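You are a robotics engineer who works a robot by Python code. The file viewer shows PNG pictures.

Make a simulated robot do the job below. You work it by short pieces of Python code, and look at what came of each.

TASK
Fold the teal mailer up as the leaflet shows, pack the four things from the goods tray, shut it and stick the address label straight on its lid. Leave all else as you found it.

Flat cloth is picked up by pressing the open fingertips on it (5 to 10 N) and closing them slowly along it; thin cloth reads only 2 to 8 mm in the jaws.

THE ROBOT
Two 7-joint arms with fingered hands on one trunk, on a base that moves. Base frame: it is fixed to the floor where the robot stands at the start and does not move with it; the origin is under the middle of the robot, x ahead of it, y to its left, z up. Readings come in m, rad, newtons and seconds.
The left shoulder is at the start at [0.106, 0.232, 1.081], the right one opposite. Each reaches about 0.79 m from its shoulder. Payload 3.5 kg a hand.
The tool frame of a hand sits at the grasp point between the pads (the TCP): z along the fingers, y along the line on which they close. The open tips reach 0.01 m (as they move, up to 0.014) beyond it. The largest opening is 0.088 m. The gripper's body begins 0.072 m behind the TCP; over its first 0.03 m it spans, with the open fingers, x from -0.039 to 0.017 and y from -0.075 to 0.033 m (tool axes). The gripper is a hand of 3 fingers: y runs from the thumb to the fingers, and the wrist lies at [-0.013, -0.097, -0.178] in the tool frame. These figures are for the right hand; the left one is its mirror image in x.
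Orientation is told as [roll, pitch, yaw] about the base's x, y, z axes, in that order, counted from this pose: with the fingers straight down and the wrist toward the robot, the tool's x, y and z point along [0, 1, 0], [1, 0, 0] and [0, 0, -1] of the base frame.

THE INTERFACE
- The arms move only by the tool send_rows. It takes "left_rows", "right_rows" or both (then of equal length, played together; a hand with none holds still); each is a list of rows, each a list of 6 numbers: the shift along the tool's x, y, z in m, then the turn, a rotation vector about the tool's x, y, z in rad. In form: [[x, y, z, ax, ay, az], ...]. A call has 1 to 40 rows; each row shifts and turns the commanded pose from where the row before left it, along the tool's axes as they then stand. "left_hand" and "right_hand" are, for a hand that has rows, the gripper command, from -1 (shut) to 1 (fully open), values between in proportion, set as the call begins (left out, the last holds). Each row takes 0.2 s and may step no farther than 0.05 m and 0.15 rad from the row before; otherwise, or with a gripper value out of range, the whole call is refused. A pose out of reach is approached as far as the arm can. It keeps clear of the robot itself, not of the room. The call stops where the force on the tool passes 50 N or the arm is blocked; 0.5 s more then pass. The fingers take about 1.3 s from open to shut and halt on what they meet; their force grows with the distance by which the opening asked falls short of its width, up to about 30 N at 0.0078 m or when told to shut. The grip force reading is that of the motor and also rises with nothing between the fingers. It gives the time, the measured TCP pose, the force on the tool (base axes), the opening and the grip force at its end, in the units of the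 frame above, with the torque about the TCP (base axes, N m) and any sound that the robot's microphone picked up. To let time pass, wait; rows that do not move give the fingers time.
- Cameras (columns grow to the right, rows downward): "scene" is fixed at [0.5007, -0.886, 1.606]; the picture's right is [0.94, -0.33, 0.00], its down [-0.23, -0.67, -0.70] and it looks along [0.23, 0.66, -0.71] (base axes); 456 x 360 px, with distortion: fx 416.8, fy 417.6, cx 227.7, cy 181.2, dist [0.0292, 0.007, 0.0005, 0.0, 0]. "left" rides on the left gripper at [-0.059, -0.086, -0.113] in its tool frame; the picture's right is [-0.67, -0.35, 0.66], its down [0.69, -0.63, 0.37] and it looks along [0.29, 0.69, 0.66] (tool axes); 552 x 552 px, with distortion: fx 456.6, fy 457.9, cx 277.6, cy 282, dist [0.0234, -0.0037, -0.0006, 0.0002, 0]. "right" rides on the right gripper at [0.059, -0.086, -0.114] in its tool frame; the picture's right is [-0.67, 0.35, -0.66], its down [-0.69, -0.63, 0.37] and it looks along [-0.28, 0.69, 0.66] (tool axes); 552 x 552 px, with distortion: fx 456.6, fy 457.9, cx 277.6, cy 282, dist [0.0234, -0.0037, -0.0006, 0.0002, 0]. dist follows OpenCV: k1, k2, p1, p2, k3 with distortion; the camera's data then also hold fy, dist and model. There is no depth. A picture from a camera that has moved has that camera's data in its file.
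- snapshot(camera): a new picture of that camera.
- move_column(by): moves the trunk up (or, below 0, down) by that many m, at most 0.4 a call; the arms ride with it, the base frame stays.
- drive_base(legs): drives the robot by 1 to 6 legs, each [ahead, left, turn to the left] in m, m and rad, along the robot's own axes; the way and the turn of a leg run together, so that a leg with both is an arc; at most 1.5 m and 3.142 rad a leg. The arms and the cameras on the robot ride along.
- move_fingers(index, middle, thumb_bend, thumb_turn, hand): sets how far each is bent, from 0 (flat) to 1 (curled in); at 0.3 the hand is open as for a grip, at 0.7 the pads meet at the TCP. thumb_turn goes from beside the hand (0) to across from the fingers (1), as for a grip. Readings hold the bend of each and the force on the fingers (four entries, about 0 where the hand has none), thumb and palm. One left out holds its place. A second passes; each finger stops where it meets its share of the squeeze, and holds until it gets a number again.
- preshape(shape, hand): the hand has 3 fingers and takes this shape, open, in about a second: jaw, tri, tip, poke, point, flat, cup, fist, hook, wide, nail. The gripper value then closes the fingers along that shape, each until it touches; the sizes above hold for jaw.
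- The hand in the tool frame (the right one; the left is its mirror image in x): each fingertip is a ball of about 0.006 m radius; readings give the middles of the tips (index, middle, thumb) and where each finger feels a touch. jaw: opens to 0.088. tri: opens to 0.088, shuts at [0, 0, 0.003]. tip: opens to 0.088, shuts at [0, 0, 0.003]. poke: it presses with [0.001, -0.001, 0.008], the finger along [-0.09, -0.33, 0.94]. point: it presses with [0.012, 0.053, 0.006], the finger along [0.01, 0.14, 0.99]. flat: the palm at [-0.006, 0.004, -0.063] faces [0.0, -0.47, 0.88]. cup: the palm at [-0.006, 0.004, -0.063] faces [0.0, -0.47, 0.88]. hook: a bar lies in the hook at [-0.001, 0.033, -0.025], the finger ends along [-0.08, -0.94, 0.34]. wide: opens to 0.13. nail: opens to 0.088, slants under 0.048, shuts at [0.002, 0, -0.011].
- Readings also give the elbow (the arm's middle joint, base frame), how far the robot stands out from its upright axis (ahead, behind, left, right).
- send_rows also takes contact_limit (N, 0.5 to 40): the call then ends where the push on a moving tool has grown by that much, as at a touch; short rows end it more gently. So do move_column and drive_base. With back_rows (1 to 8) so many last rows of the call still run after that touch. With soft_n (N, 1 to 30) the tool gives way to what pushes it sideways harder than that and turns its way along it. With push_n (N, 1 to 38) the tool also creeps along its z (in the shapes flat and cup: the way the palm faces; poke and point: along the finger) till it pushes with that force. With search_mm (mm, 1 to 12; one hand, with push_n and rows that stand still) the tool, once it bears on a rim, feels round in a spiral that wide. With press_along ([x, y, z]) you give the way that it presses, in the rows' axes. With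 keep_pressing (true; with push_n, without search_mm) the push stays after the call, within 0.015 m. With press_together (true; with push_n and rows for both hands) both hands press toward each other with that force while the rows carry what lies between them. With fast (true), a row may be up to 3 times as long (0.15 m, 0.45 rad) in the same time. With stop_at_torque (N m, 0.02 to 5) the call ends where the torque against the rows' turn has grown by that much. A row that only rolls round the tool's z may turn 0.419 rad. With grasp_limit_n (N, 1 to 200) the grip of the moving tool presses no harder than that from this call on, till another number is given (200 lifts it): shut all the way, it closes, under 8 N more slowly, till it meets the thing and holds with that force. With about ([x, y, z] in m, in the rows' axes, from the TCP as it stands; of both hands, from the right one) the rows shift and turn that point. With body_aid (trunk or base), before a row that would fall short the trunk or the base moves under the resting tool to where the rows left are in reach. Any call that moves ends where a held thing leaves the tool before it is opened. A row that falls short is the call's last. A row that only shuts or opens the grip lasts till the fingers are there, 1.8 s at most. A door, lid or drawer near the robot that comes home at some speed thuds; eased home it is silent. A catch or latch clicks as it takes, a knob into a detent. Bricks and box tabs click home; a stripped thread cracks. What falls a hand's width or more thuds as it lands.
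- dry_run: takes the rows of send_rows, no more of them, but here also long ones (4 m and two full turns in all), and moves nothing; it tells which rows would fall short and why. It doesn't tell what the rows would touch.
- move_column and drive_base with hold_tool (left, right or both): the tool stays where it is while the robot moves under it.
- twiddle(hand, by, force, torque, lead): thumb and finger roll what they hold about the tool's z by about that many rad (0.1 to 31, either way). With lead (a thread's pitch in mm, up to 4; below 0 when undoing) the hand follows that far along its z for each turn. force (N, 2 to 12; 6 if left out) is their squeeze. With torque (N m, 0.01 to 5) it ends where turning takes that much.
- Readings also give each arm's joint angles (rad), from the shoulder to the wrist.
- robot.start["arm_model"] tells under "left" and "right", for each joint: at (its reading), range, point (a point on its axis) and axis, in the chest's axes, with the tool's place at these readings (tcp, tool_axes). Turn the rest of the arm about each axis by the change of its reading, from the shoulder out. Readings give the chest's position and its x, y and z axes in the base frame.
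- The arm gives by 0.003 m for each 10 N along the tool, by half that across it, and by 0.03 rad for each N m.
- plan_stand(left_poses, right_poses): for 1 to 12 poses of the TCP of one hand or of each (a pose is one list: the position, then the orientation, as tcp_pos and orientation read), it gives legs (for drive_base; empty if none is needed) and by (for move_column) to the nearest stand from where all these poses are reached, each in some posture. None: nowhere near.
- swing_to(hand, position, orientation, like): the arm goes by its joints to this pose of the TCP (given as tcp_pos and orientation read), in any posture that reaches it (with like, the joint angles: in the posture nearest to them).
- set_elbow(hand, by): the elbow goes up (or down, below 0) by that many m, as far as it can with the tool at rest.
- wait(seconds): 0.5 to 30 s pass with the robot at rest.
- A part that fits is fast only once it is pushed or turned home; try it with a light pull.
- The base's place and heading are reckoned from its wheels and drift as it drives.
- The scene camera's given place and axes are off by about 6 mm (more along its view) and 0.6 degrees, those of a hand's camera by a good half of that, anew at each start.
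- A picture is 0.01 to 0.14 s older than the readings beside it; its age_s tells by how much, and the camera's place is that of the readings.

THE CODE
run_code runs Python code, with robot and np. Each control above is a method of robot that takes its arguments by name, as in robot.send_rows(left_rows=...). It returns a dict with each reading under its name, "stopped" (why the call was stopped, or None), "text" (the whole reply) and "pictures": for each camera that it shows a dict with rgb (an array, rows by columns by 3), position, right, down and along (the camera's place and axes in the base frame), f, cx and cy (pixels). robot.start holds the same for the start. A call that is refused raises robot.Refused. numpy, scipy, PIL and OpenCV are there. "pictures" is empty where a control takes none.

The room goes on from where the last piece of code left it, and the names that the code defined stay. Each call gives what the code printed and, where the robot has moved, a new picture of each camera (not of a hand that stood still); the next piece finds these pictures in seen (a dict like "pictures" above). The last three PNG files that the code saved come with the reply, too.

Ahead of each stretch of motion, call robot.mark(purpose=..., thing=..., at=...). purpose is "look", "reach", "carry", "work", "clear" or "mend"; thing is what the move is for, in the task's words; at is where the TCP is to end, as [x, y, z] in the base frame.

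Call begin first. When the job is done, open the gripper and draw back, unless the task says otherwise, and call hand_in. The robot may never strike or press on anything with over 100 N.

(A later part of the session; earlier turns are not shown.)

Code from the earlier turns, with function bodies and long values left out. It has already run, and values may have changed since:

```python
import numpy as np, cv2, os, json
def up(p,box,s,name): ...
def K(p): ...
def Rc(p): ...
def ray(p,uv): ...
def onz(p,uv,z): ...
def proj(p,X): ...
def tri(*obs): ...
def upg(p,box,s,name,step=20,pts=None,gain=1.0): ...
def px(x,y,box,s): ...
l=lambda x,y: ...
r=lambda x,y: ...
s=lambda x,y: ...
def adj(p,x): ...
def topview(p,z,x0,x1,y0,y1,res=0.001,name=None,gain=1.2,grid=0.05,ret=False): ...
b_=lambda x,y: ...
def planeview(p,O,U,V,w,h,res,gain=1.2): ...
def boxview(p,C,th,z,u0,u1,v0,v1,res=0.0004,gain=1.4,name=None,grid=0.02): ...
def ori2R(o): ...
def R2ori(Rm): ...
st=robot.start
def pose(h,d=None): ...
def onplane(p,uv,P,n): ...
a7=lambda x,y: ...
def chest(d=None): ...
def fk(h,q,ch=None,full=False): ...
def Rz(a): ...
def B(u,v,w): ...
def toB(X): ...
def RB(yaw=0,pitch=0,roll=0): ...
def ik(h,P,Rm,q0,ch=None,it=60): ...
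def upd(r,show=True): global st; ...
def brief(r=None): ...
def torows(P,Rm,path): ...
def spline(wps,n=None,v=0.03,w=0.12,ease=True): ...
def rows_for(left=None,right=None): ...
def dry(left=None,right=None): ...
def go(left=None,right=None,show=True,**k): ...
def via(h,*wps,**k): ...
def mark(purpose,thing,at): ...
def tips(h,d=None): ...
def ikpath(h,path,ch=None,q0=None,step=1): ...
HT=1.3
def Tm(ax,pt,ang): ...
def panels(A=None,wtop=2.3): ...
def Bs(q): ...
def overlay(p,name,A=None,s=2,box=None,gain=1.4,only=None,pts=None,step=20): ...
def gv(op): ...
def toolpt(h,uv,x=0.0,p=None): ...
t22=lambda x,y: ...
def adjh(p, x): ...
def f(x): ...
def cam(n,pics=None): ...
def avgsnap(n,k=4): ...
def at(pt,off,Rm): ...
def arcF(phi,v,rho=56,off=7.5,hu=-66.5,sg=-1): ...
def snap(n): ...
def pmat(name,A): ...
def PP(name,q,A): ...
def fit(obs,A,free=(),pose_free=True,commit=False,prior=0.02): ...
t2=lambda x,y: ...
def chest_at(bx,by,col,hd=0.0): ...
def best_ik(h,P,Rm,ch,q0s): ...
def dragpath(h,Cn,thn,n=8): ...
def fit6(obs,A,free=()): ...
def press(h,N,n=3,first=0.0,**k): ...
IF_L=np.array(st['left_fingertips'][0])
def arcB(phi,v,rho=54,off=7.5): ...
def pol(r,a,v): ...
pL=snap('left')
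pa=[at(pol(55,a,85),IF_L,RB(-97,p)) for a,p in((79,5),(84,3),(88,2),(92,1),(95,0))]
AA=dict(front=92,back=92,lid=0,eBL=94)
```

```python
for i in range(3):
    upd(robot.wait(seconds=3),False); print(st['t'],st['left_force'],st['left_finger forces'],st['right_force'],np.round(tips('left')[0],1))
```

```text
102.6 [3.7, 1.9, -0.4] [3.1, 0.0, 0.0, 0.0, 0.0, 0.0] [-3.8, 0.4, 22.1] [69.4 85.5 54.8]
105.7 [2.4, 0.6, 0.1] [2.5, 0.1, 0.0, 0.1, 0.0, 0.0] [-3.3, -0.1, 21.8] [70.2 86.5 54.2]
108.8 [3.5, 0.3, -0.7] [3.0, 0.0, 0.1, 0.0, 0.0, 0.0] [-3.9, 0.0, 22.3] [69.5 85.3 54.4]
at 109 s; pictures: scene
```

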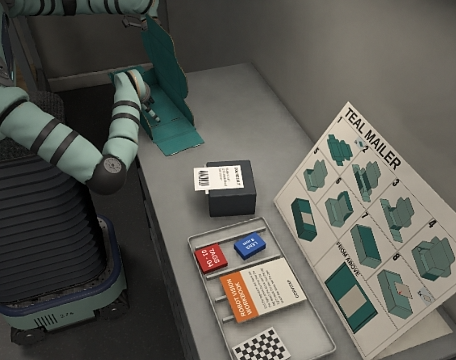

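```python
pa=[at(pol(55,a,v),IF_L,RB(-96,p)) for a,v,p in((80,86,3),(66,88,5),(52,92,7),(42,102,8))]
pa+=spline([pa[-1],at((104,128,38),IF_L,RB(-92,6)),at((75,142,70),IF_L,RB(-72,-3)),at((45,130,100),IF_L,RB(-45,-12))],v=0.02,w=0.12,ease=False)
ikpath('left',pa,step=4)
mark('mend','teal mailer back-left ear',pa[-1][0])
go(left=pa); print(tips('left'))
AA=dict(front=92,back=52,lid=0,eBL=102)
pL=snap('left'); overlay(pL,'b.png',AA,s=2,gain=1.8)
overlay(snap('scene'),'c.png',AA,box=(80,0,300,190),s=5,gain=1.5)
```

```text
0 [ 0.89  0.95 -0.63  1.55  2.16 -1.49 -0.53] 0.0 0.0 [0.47 0.66 1.02]
4 [ 0.84  0.93 -0.57  1.38  2.22 -1.5  -0.7 ] 0.0 0.0 [0.46 0.66 1.01]
8 [ 0.74  1.22 -0.58  1.86  1.96 -1.28 -0.14] 0.0 0.0 [0.41 0.72 1.05]
12 [ 0.89  1.36 -0.7   2.23  1.74 -1.39  0.75] 0.0 0.0 [0.41 0.73 1.11]
13 [ 0.97  1.35 -0.76  2.3   1.73 -1.5   1.  ] 0.0 0.0 [0.42 0.72 1.11]
t 113.0 stopped: None
  left B [ -7.9 196.3  93.2] ori [  0.1  11.9 -35.2] F [ 0.31  0.04 -0.9 ] op 0.0897 ff [0.0, 0.0, 0.0, 0.1, 0.1, 0.1] elb [0.4247, 0.7217, 1.1105]
  right B [-13.4 -44.9   9.4] ori [-27.1  -0.6  92.2] F [-2.18  1.42 22.8 ] op 0.0788 ff [6.3, 0.1, 0.0, 0.0, 15.4, 0.1] elb [0.4712, -0.1722, 0.962]
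  >> left joints allow a turn about the tool's z of: [1.571, -1.222]
[[ 44.6075 127.8373  97.9965]
 [ -3.1074 203.2037 135.4497]
 [-21.3595 208.6547  95.1007]]
at 114 s; pictures: scene, left, b.png, c.png
```

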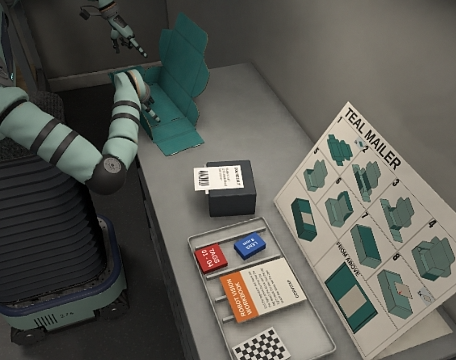

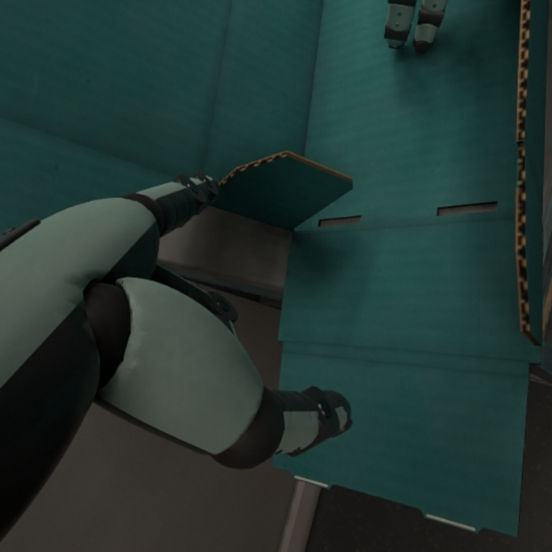

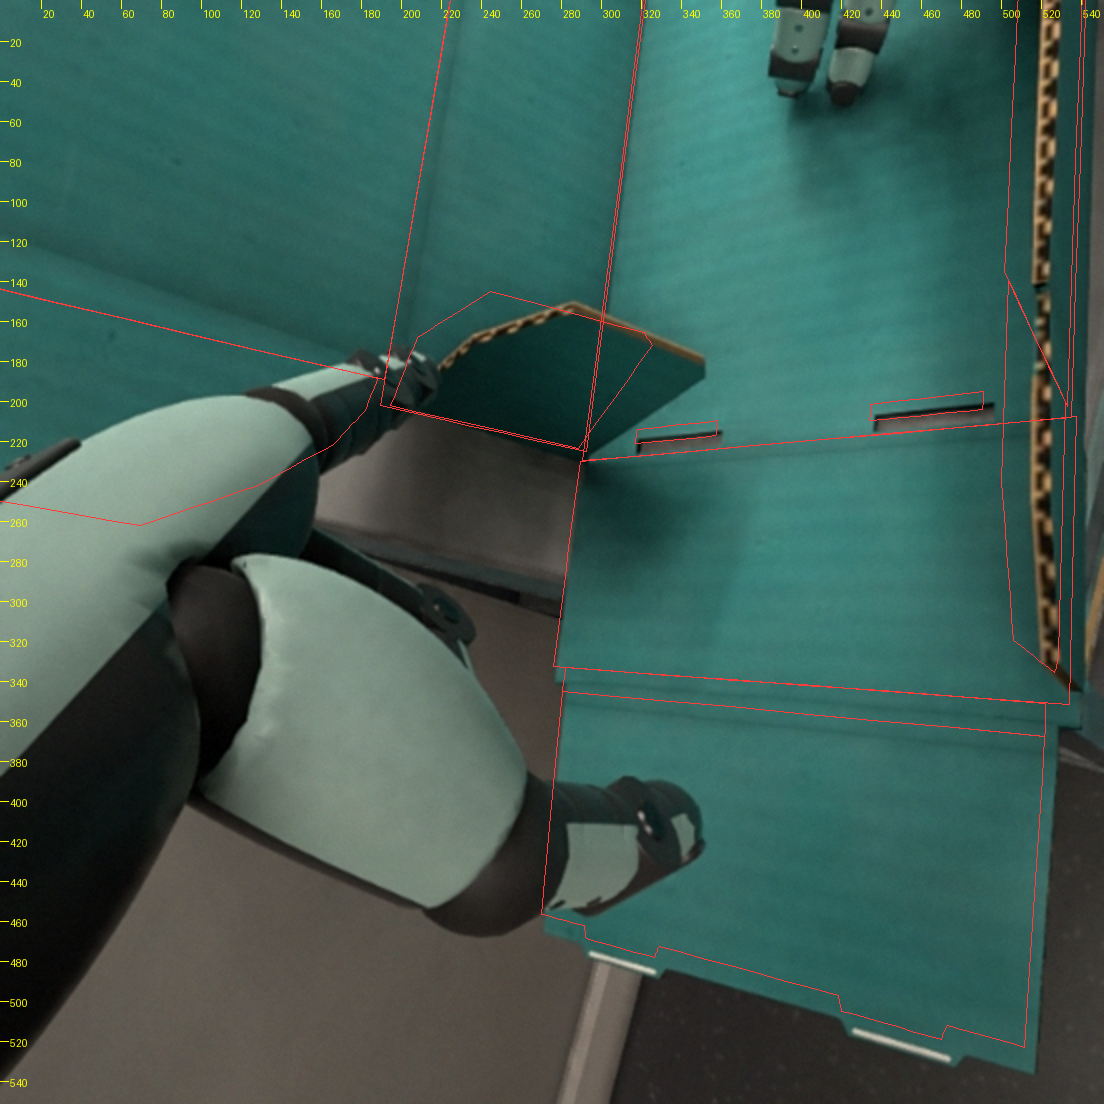

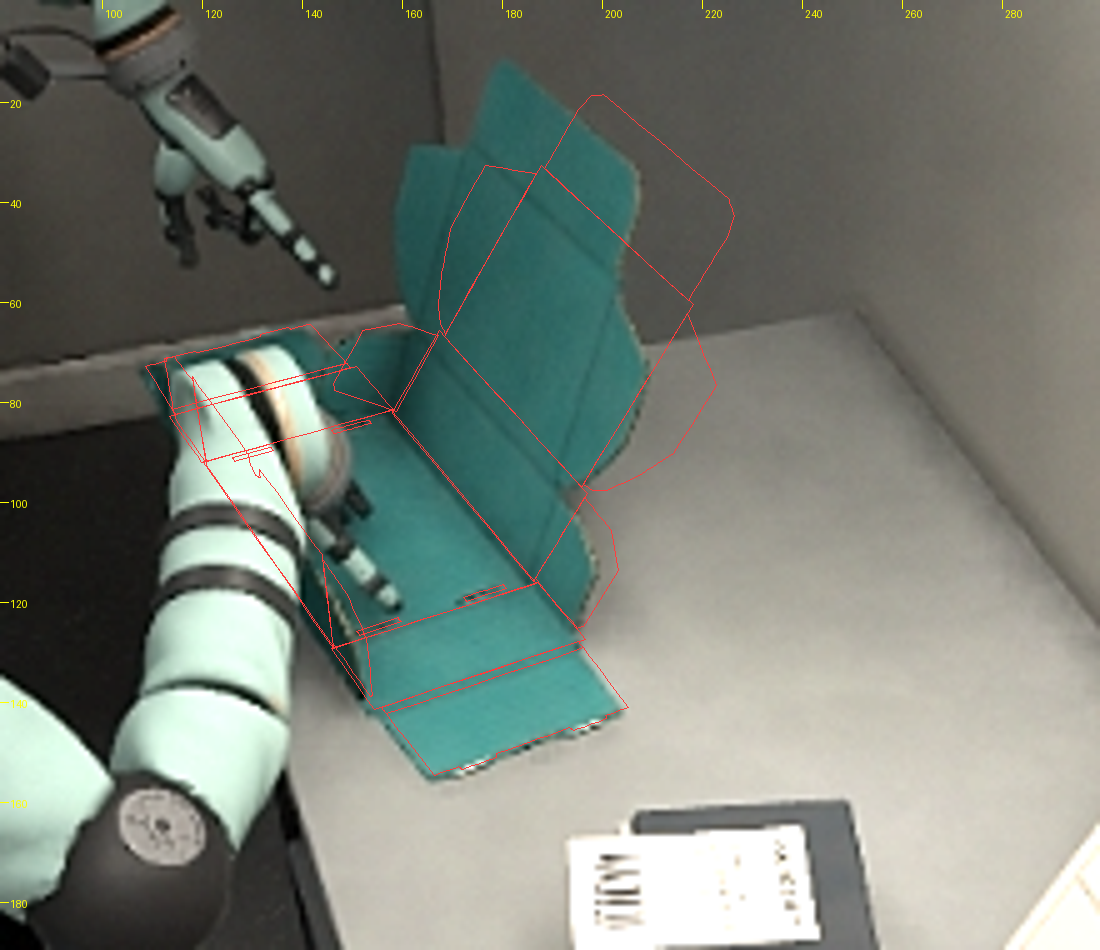

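```python
ob=[(pL,'base',(48,106.2),t2(638,446)),(pL,'base',(21.5,106.2),t2(722,437)),(pL,'base',(-21.5,106.2),t2(875,423)),(pL,'base',(-48,106.2),t2(994,413)),(pL,'iL',(-60.5,246),t2(1035,1073)),(pL,'iL',(60.5,246),t2(543,931)),(pL,'sL',(67.5,177),t2(556,682)),
(pL,'eBL',(69,167,0),t2(705,377)),(pL,'eBL',(113,171,1),t2(575,304)),(pL,'eBL',(126.5,146,1),t2(474,339)),(pL,'front',(-131,109.5,1),t2(1043,283)),(pL,'front',((-131,-50,1),(-131,50,1)),t2(1049,10)),(pL,'eFL',(-113,171,1),t2(1047,657)),(pL,'back',((131,-50),(131,50)),t2(463,20)),(pL,'back',((131,-50),(131,50)),t2(425,270)),(pL,'lid',((131,101.5),(258,101.5)),t2(20,235))]
A=fit(ob,dict(front=90,eBL=102,back=66),['eBL','back','front','lid','sL'],commit=True)
overlay(pL,'b.png',A,s=2,gain=1.8)
overlay(snap('scene'),'c.png',A,box=(80,0,300,190),s=5,gain=1.5)
```

```text
shift [-2.09  3.08  0.24] {'eBL': np.float64(103.3), 'back': np.float64(67.0), 'front': np.float64(89.8), 'lid': np.float64(2.6), 'sL': np.float64(1.0)} res [ 1.2  0.7 -0.1  1.2  1.1  0.4 -1.2 -0.4  0.6 -1.2 -0.5 -0.1 -0.2 -1.5  1.1 -0.8  0.2  0.3 -0.1  0.7 -0.8 -0.3  0.9  0.1  1.4 -0.5 -2.  -0. ]
at 116 s; pictures: b.png, c.png
```

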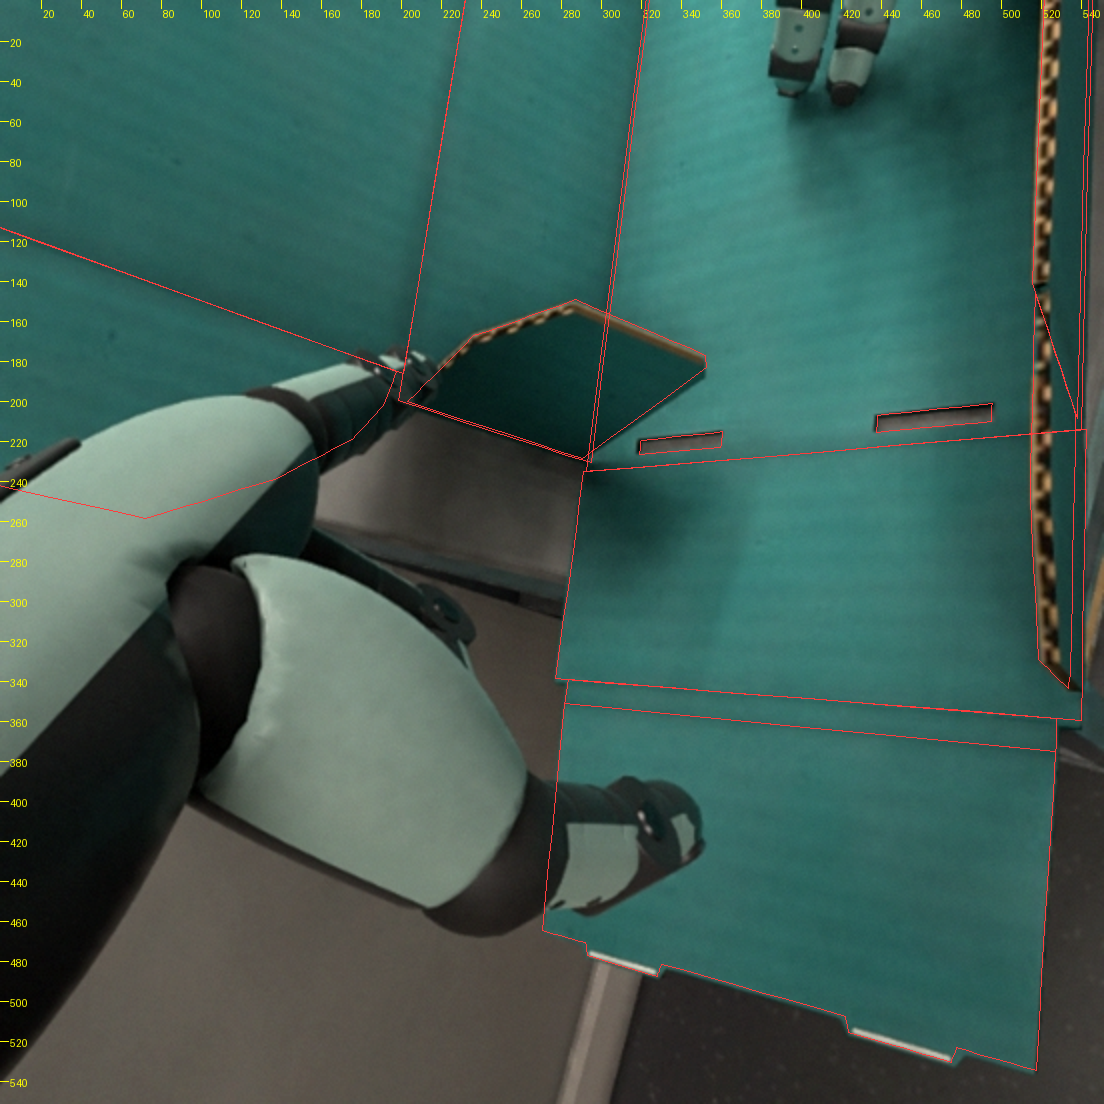

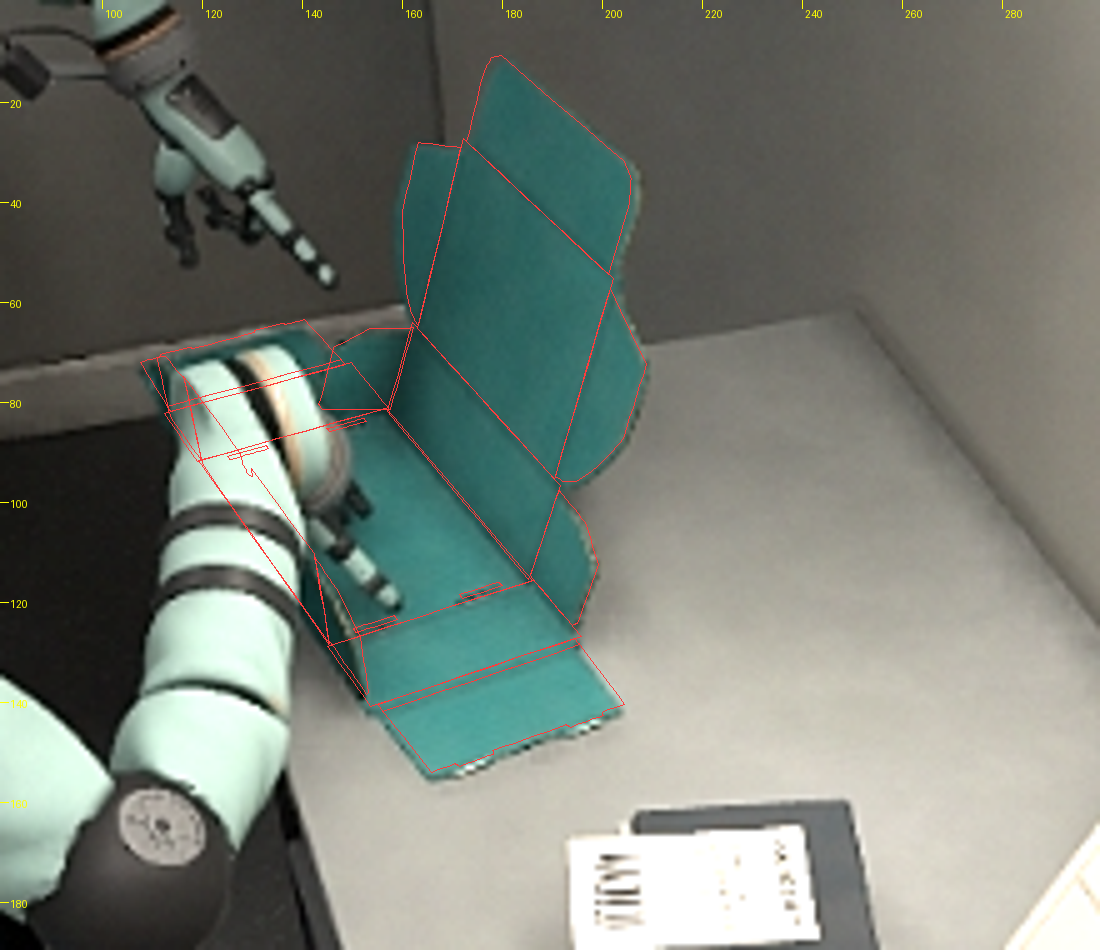

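```python
def earpt(name,al,r,dv,off,A):
    "ball centre on an ear: off>0 on its inner face"
    sg=1 if name[-1]=='L' else -1; su=1 if name[1]=='B' else -1
    return tuple(PP(name,(su*(66.5+r),sg*(109.5+dv),HT+off),dict(A,**{name:al})))
Ab=dict(A,back=65)
Re=RB(-45,-12)
pa=via('left',at((42,95,98),IF_L,Re),at((41,78,78),IF_L,Re),at(earpt('eBL',103,33,47,18,Ab),IF_L,Re),v=0.02)
pa+=[at(earpt('eBL',al,32,47,8,Ab),IF_L,RB(y,-12)) for al,y in((95,-45),(75,-45),(55,-45),(35,-43),(15,-41),(-3,-40),(-16,-40),(-24,-40))]
print([np.round(toB(p+T@IF_L)) for p,T in pa[-9:]])
mark('mend','teal mailer back-left ear',pa[-1][0])
go(left=pa+[pa[-1]]*12); print(tips('left'))
overlay(snap('left'),'b.png',dict(Ab,eBL=-20),s=2,gain=1.8)
```

```text
[array([43., 81., 49.]), array([38., 97., 50.]), array([ 37., 114.,  50.]), array([ 41., 130.,  49.]), array([ 50., 143.,  44.]), array([ 62., 153.,  39.]), array([ 75., 157.,  33.]), array([ 85., 157.,  28.]), array([ 91., 156.,  25.])]
t 122.2 stopped: None
  left B [ 31.2 217.2  21.6] ori [  0.2  12.4 -29.3] F [-0.14 -0.18  0.4 ] op 0.0927 ff [1.1, 0.0, 0.0, 0.0, 0.0, 0.0] elb [0.4136, 0.7178, 1.0759]
  right B [-10.4 -47.6   8.6] ori [-27.2  -0.7  92. ] F [ 0.58  0.91 22.9 ] op 0.0788 ff [6.2, 0.0, 0.0, 0.1, 16.2, 0.0] elb [0.4736, -0.1714, 0.963]
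  >> left joints allow a turn about the tool's z of: [1.92, -1.222]
[[ 92.479  152.9975  29.5715]
 [ 35.5149 224.2137  63.8802]
 [ 16.5542 228.1468  23.6816]]
at 122 s; pictures: scene, left, b.png
```

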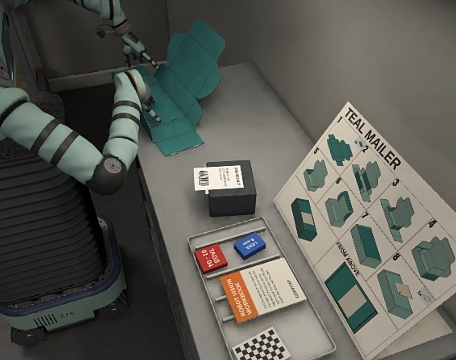

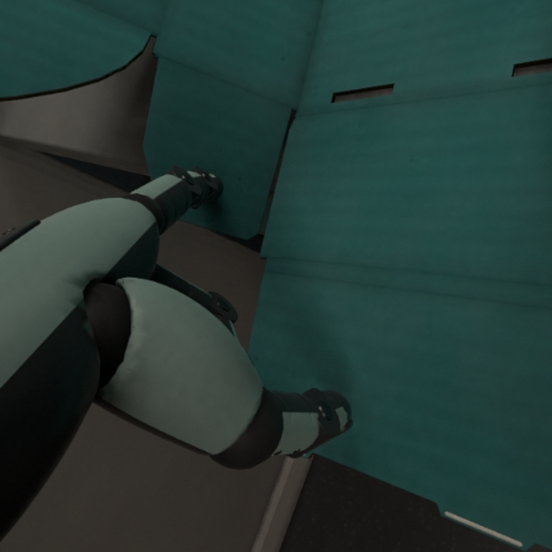

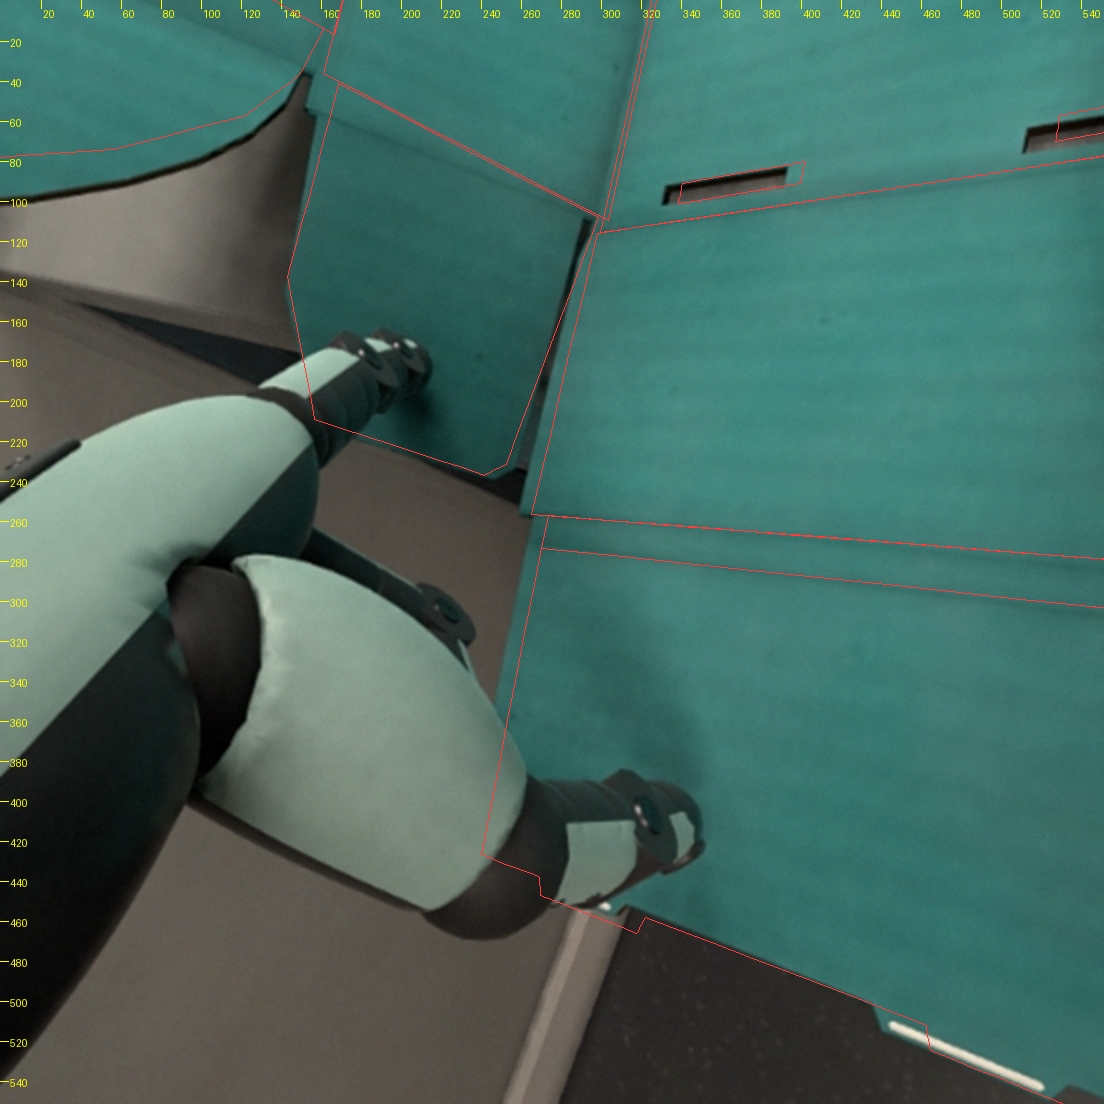

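```python
upd(robot.wait(seconds=5),False); print(st['left_finger forces'])
pa=via('left',at(earpt('eBL',10,34,49,8,Ab),IF_L,RB(-42,-12)),at(earpt('eBL',35,36,54,10,Ab),IF_L,RB(-48,-10)),at((58,186,52),IF_L,RB(-62,-6)),at((104,192,42),IF_L,RB(-88,2)),at((112,150,38),IF_L,RB(-96,6)),at((104,92,40),IF_L,RB(-96,8)),v=0.022,w=0.12)
print(len(pa))
mark('reach','teal mailer back wall',pa[-1][0])
go(left=pa); print(tips('left'))
pL=snap('left'); overlay(pL,'b.png',dict(A,back=62,eBL=20),s=2,gain=1.8)
overlay(snap('scene'),'c.png',dict(A,back=62,eBL=20),box=(80,0,300,190),s=5,gain=1.5)
```

```text
[1.6, 0.0, 0.1, 0.0, 0.0, 0.0]
18
t 133.6 stopped: None
  left B [122.2 169.9   5.5] ori [ -0.1  -8.3 -85.2] F [ 0.5   0.52 -0.4 ] op 0.0874 ff [0.1, 0.1, 0.1, 0.0, 0.0, 0.0] elb [0.4706, 0.654, 1.0159]
  right B [-10.4 -47.6   8.5] ori [-27.3  -0.9  91.8] F [ 0.14  0.18 20.4 ] op 0.0786 ff [6.4, 0.0, 0.0, 0.0, 15.0, 0.0] elb [0.4721, -0.1705, 0.9595]
  >> left joints allow a turn about the tool's z of: [3.491, -2.618]
[[104.4465  94.2898  37.8029]
 [132.158  185.0571  44.5893]
 [123.0462 187.7718   0.9946]]
at 135 s; pictures: scene, left, b.png, c.png
```

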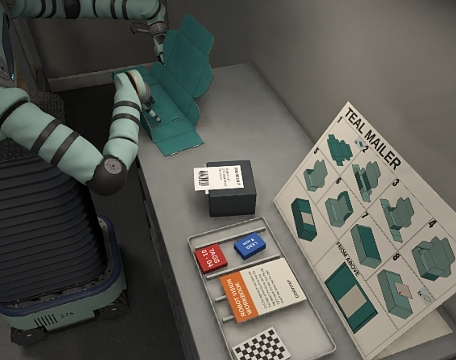

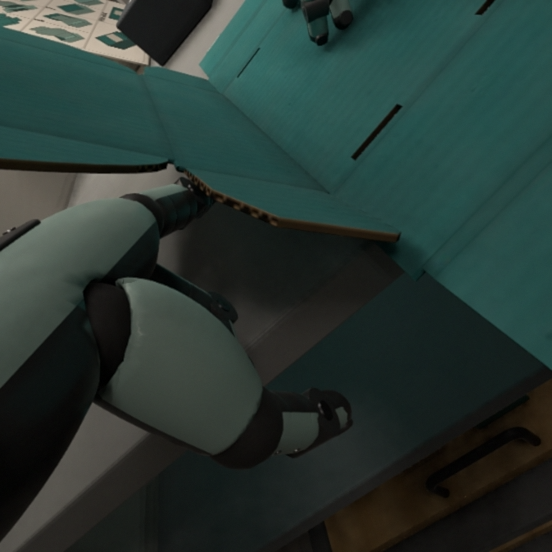

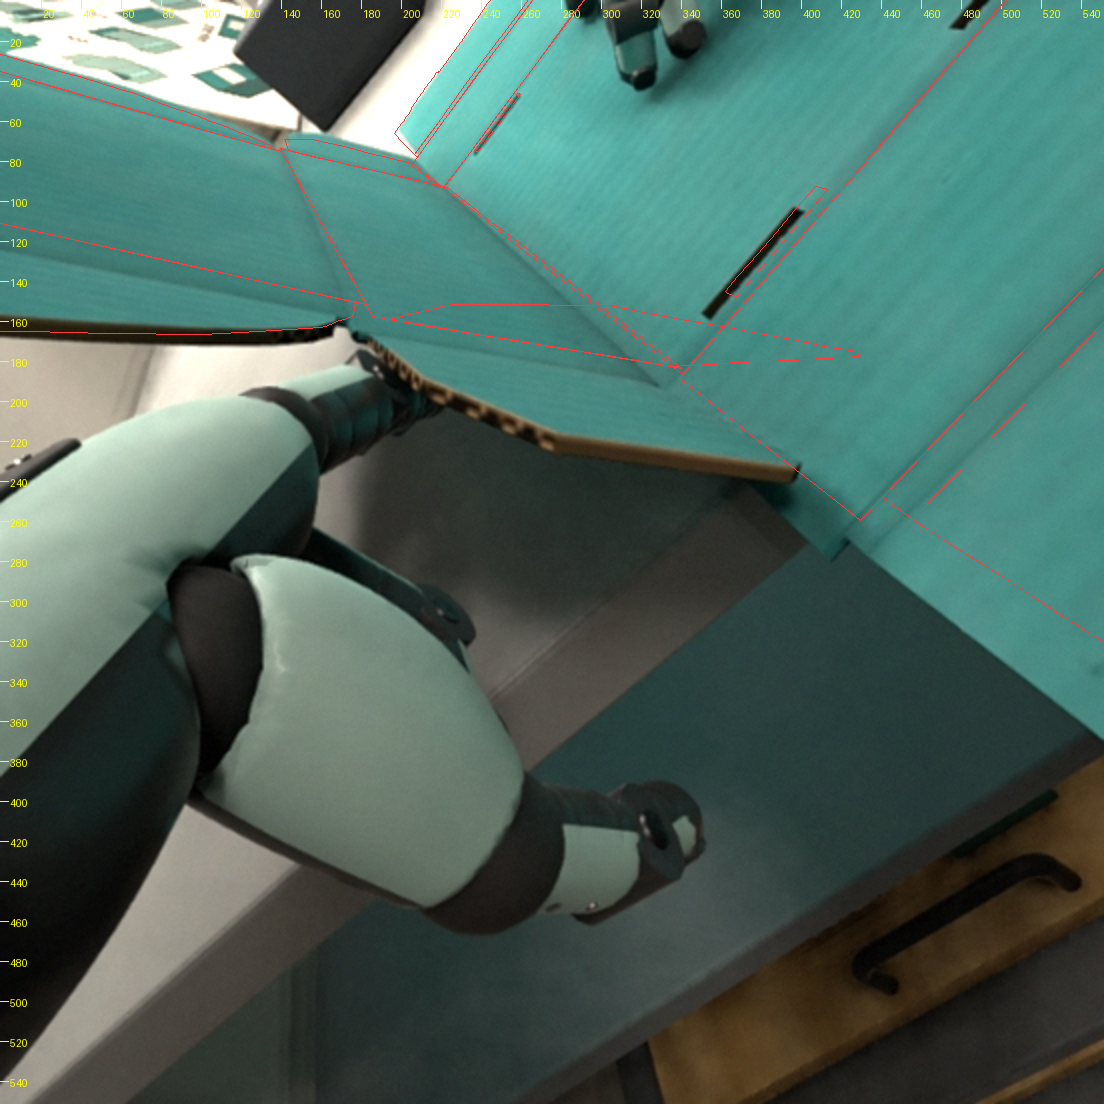

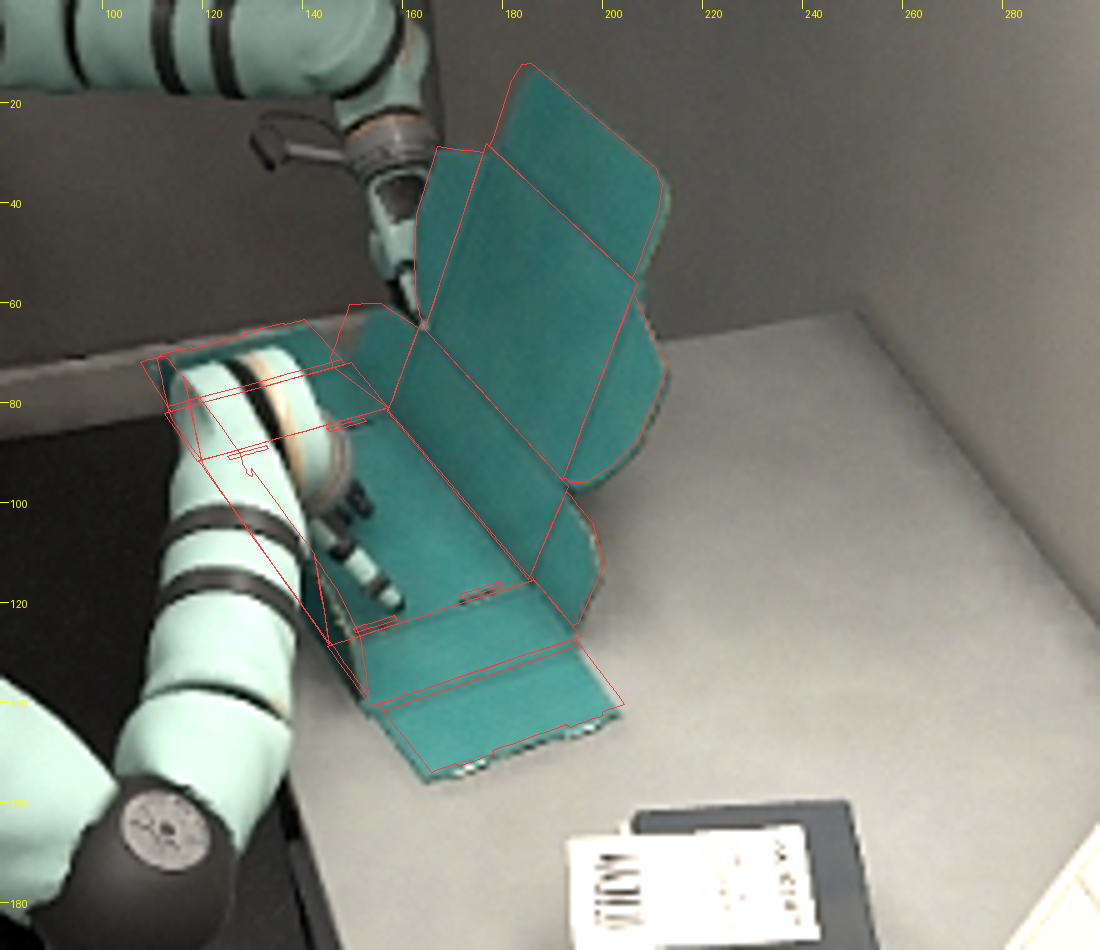

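```python
pa=[at(pol(55,a,v),IF_L,RB(-97,p)) for a,v,p in((52,88,7),(62,86,5),(73,85,2),(84,85,0),(94,85,-3),(102,85,-5),(107,85,-6))]
mark('work','teal mailer back wall',pa[-1][0])
go(left=pa+[pa[-1]]); print(tips('left'))
AA=dict(A,back=112,eBL=3)
pL=snap('left'); overlay(pL,'b.png',AA,s=2,gain=1.8)
overlay(snap('scene'),'c.png',AA,box=(80,0,300,190),s=5,gain=1.5)
```

```text
t 137.4 stopped: None
  left B [ 71.1 164.8  41.8] ori [  0.2   5.5 -85.3] F [ 4.66 -0.68  1.6 ] op 0.0861 ff [4.9, 0.0, 0.0, 0.0, 0.0, 0.0] elb [0.4688, 0.6793, 1.0593]
  right B [-10.6 -48.    9. ] ori [-27.   -1.3  91.9] F [-1.81 -0.98 23.6 ] op 0.078 ff [9.1, 0.0, 0.0, 0.0, 14.0, 0.0] elb [0.4722, -0.1727, 0.9616]
  >> left joints allow a turn about the tool's z of: [1.396, -2.269]
[[ 53.6501  84.1787  53.9654]
 [ 79.8656 170.2671  83.6231]
 [ 72.0124 183.2408  41.6599]]
at 139 s; pictures: scene, left, b.png, c.png
```

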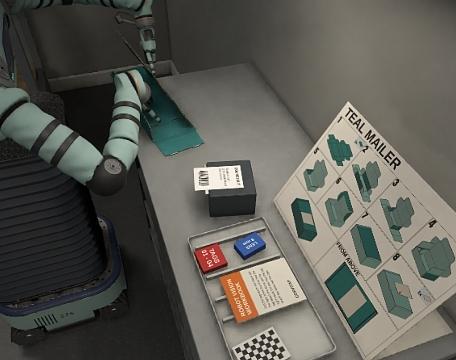

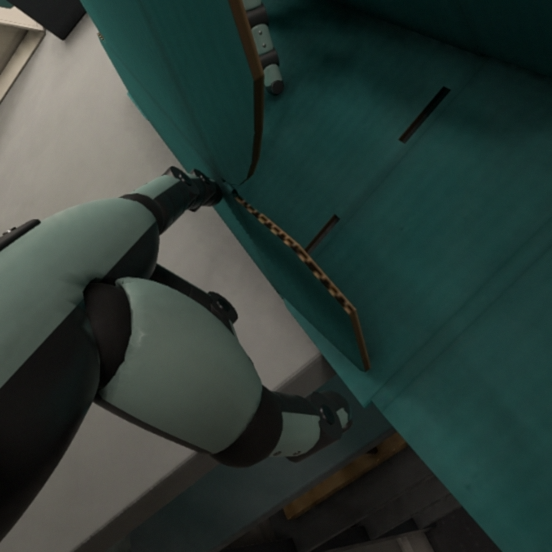

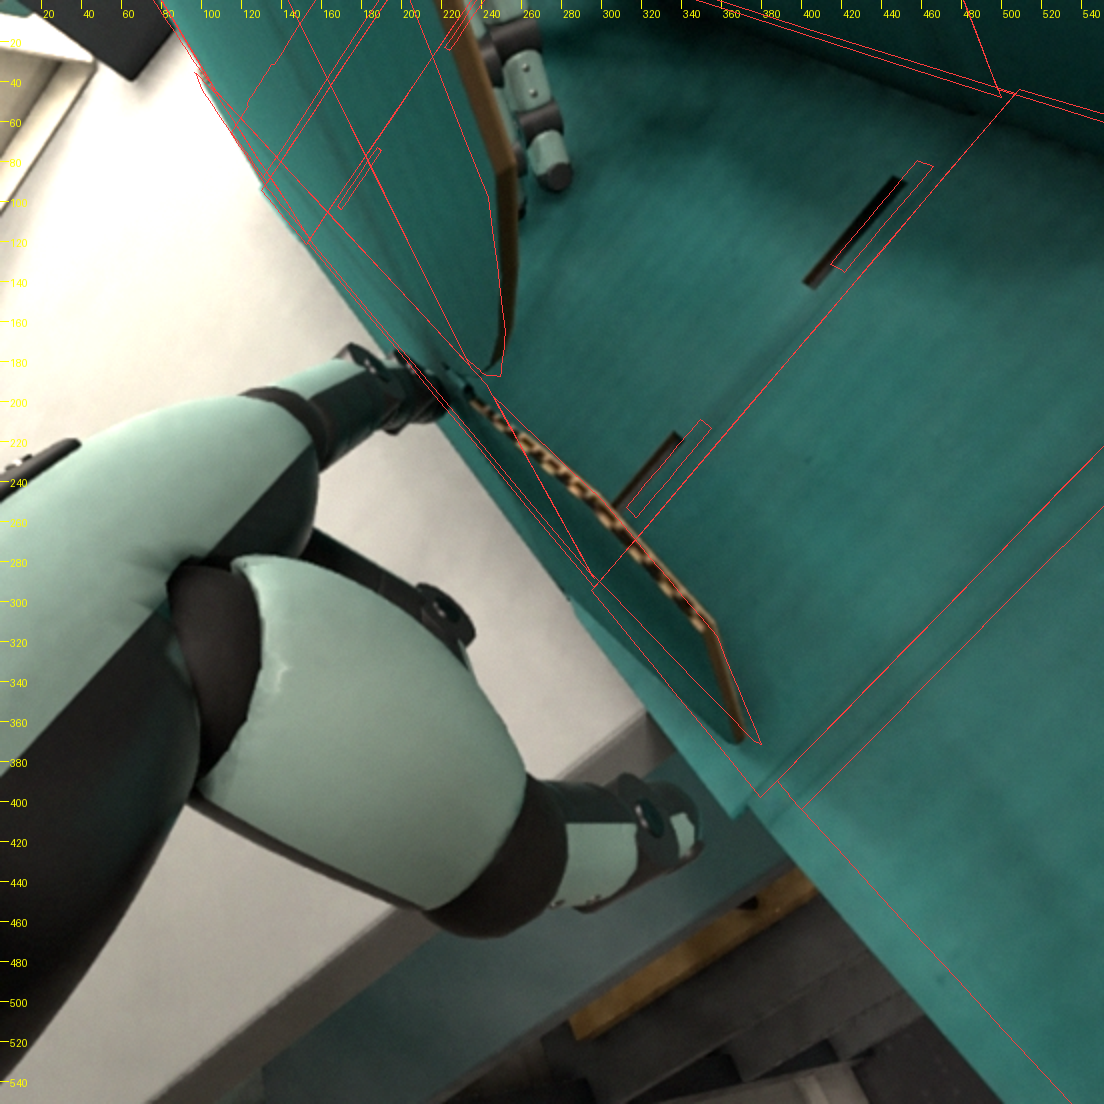

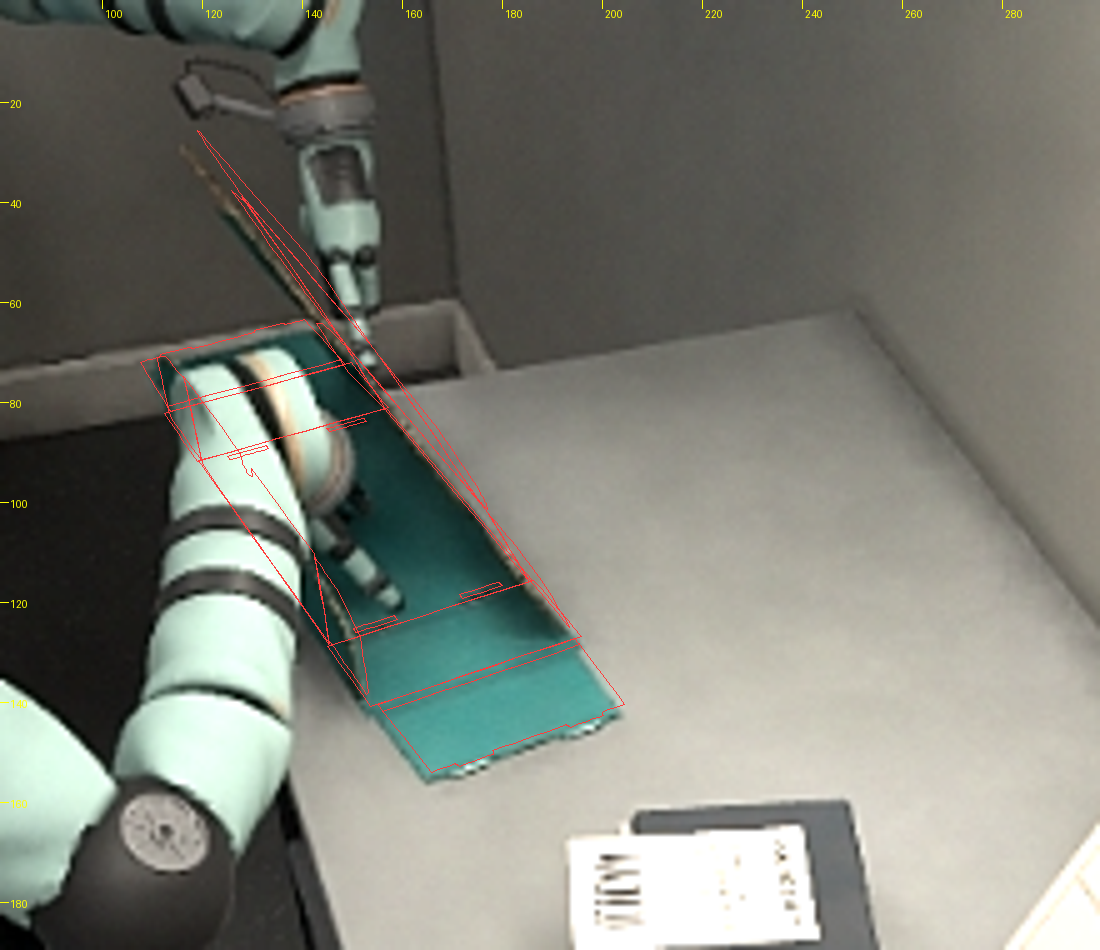

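```python
pa=[at(pol(55,a,85),IF_L,RB(-97,p)) for a,p in((110,-7),(114,-8),(116,-8))]
mark('work','teal mailer back wall',pa[-1][0])
go(left=pa+[pa[-1]]); print(tips('left'))
pA=snap('left'); pS=snap('scene')
for i in range(2):
    upd(robot.wait(seconds=2.5),False); print(st['t'],st['left_force'],st['left_finger forces'],st['right_force'],np.round(tips('left')[0],1))
pa=[at(pol(55,a,v),IF_L,RB(-97,p)) for a,v,p in((108,86,-6),(96,87,-3),(84,90,0),(72,96,2))]
mark('clear','teal mailer back wall',pa[-1][0])
go(left=pa+[pa[-1]]); print(tips('left'))
overlay(pA,'a.png',dict(A,back=122,eBL=3),s=2,gain=1.8)
AA=dict(A,back=90,eBL=3)
pL=snap('left'); overlay(pL,'b.png',AA,s=2,gain=1.8)
overlay(snap('scene'),'c.png',AA,box=(80,0,300,190),s=5,gain=1.5)
```

```text
t 140.3 stopped: None
  left B [ 61.2 168.6  41.4] ori [ -0.2   8.5 -86.6] F [ 3.67 -0.49  0.4 ] op 0.0873 ff [3.5, 0.0, 0.0, 0.1, 0.0, 0.0] elb [0.469, 0.6772, 1.0614]
  right B [-10.8 -47.3   8.6] ori [-27.1  -1.1  92.1] F [-2.18  0.31 22.3 ] op 0.0779 ff [7.8, 0.1, 0.0, 0.1, 14.1, 0.1] elb [0.4722, -0.1727, 0.9616]
  >> left joints allow a turn about the tool's z of: [1.396, -2.094]
[[ 42.1814  87.1537  49.7423]
 [ 70.0853 171.6833  83.4458]
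 [ 62.5375 186.9983  42.2223]]
143.1 [3.4, 1.2, 0.6] [3.7, 0.0, 0.0, 0.1, 0.1, 0.0] [-0.8, -0.7, 22.1] [40.3 86.3 49.9]
145.7 [1.8, 1.7, 1.0] [2.0, 0.1, 0.1, 0.0, 0.1, 0.1] [-1.9, 1.1, 22.6] [40.4 85.7 51.5]
t 148.0 stopped: None
  left B [100.4 172.4  27.9] ori [ -0.1  -2.2 -86.5] F [-0.34  0.37 -0.1 ] op 0.0883 ff [0.0, 0.0, 0.1, 0.0, 0.1, 0.1] elb [0.4702, 0.6685, 1.0375]
  right B [-11.  -47.8   8.5] ori [-27.2  -0.8  92.1] F [-2.    0.18 21.7 ] op 0.0785 ff [6.0, 0.1, 0.1, 0.0, 14.5, 0.1] elb [0.4738, -0.1717, 0.9611]
  >> left joints allow a turn about the tool's z of: [3.665, -2.443] | the right wrist leant on something, up to 5 N
[[ 80.1914  93.2439  52.7908]
 [110.1611 183.1699  68.4589]
 [101.6876 190.6165  25.2889]]
at 151 s; pictures: scene, left, a.png, b.png, c.png
```

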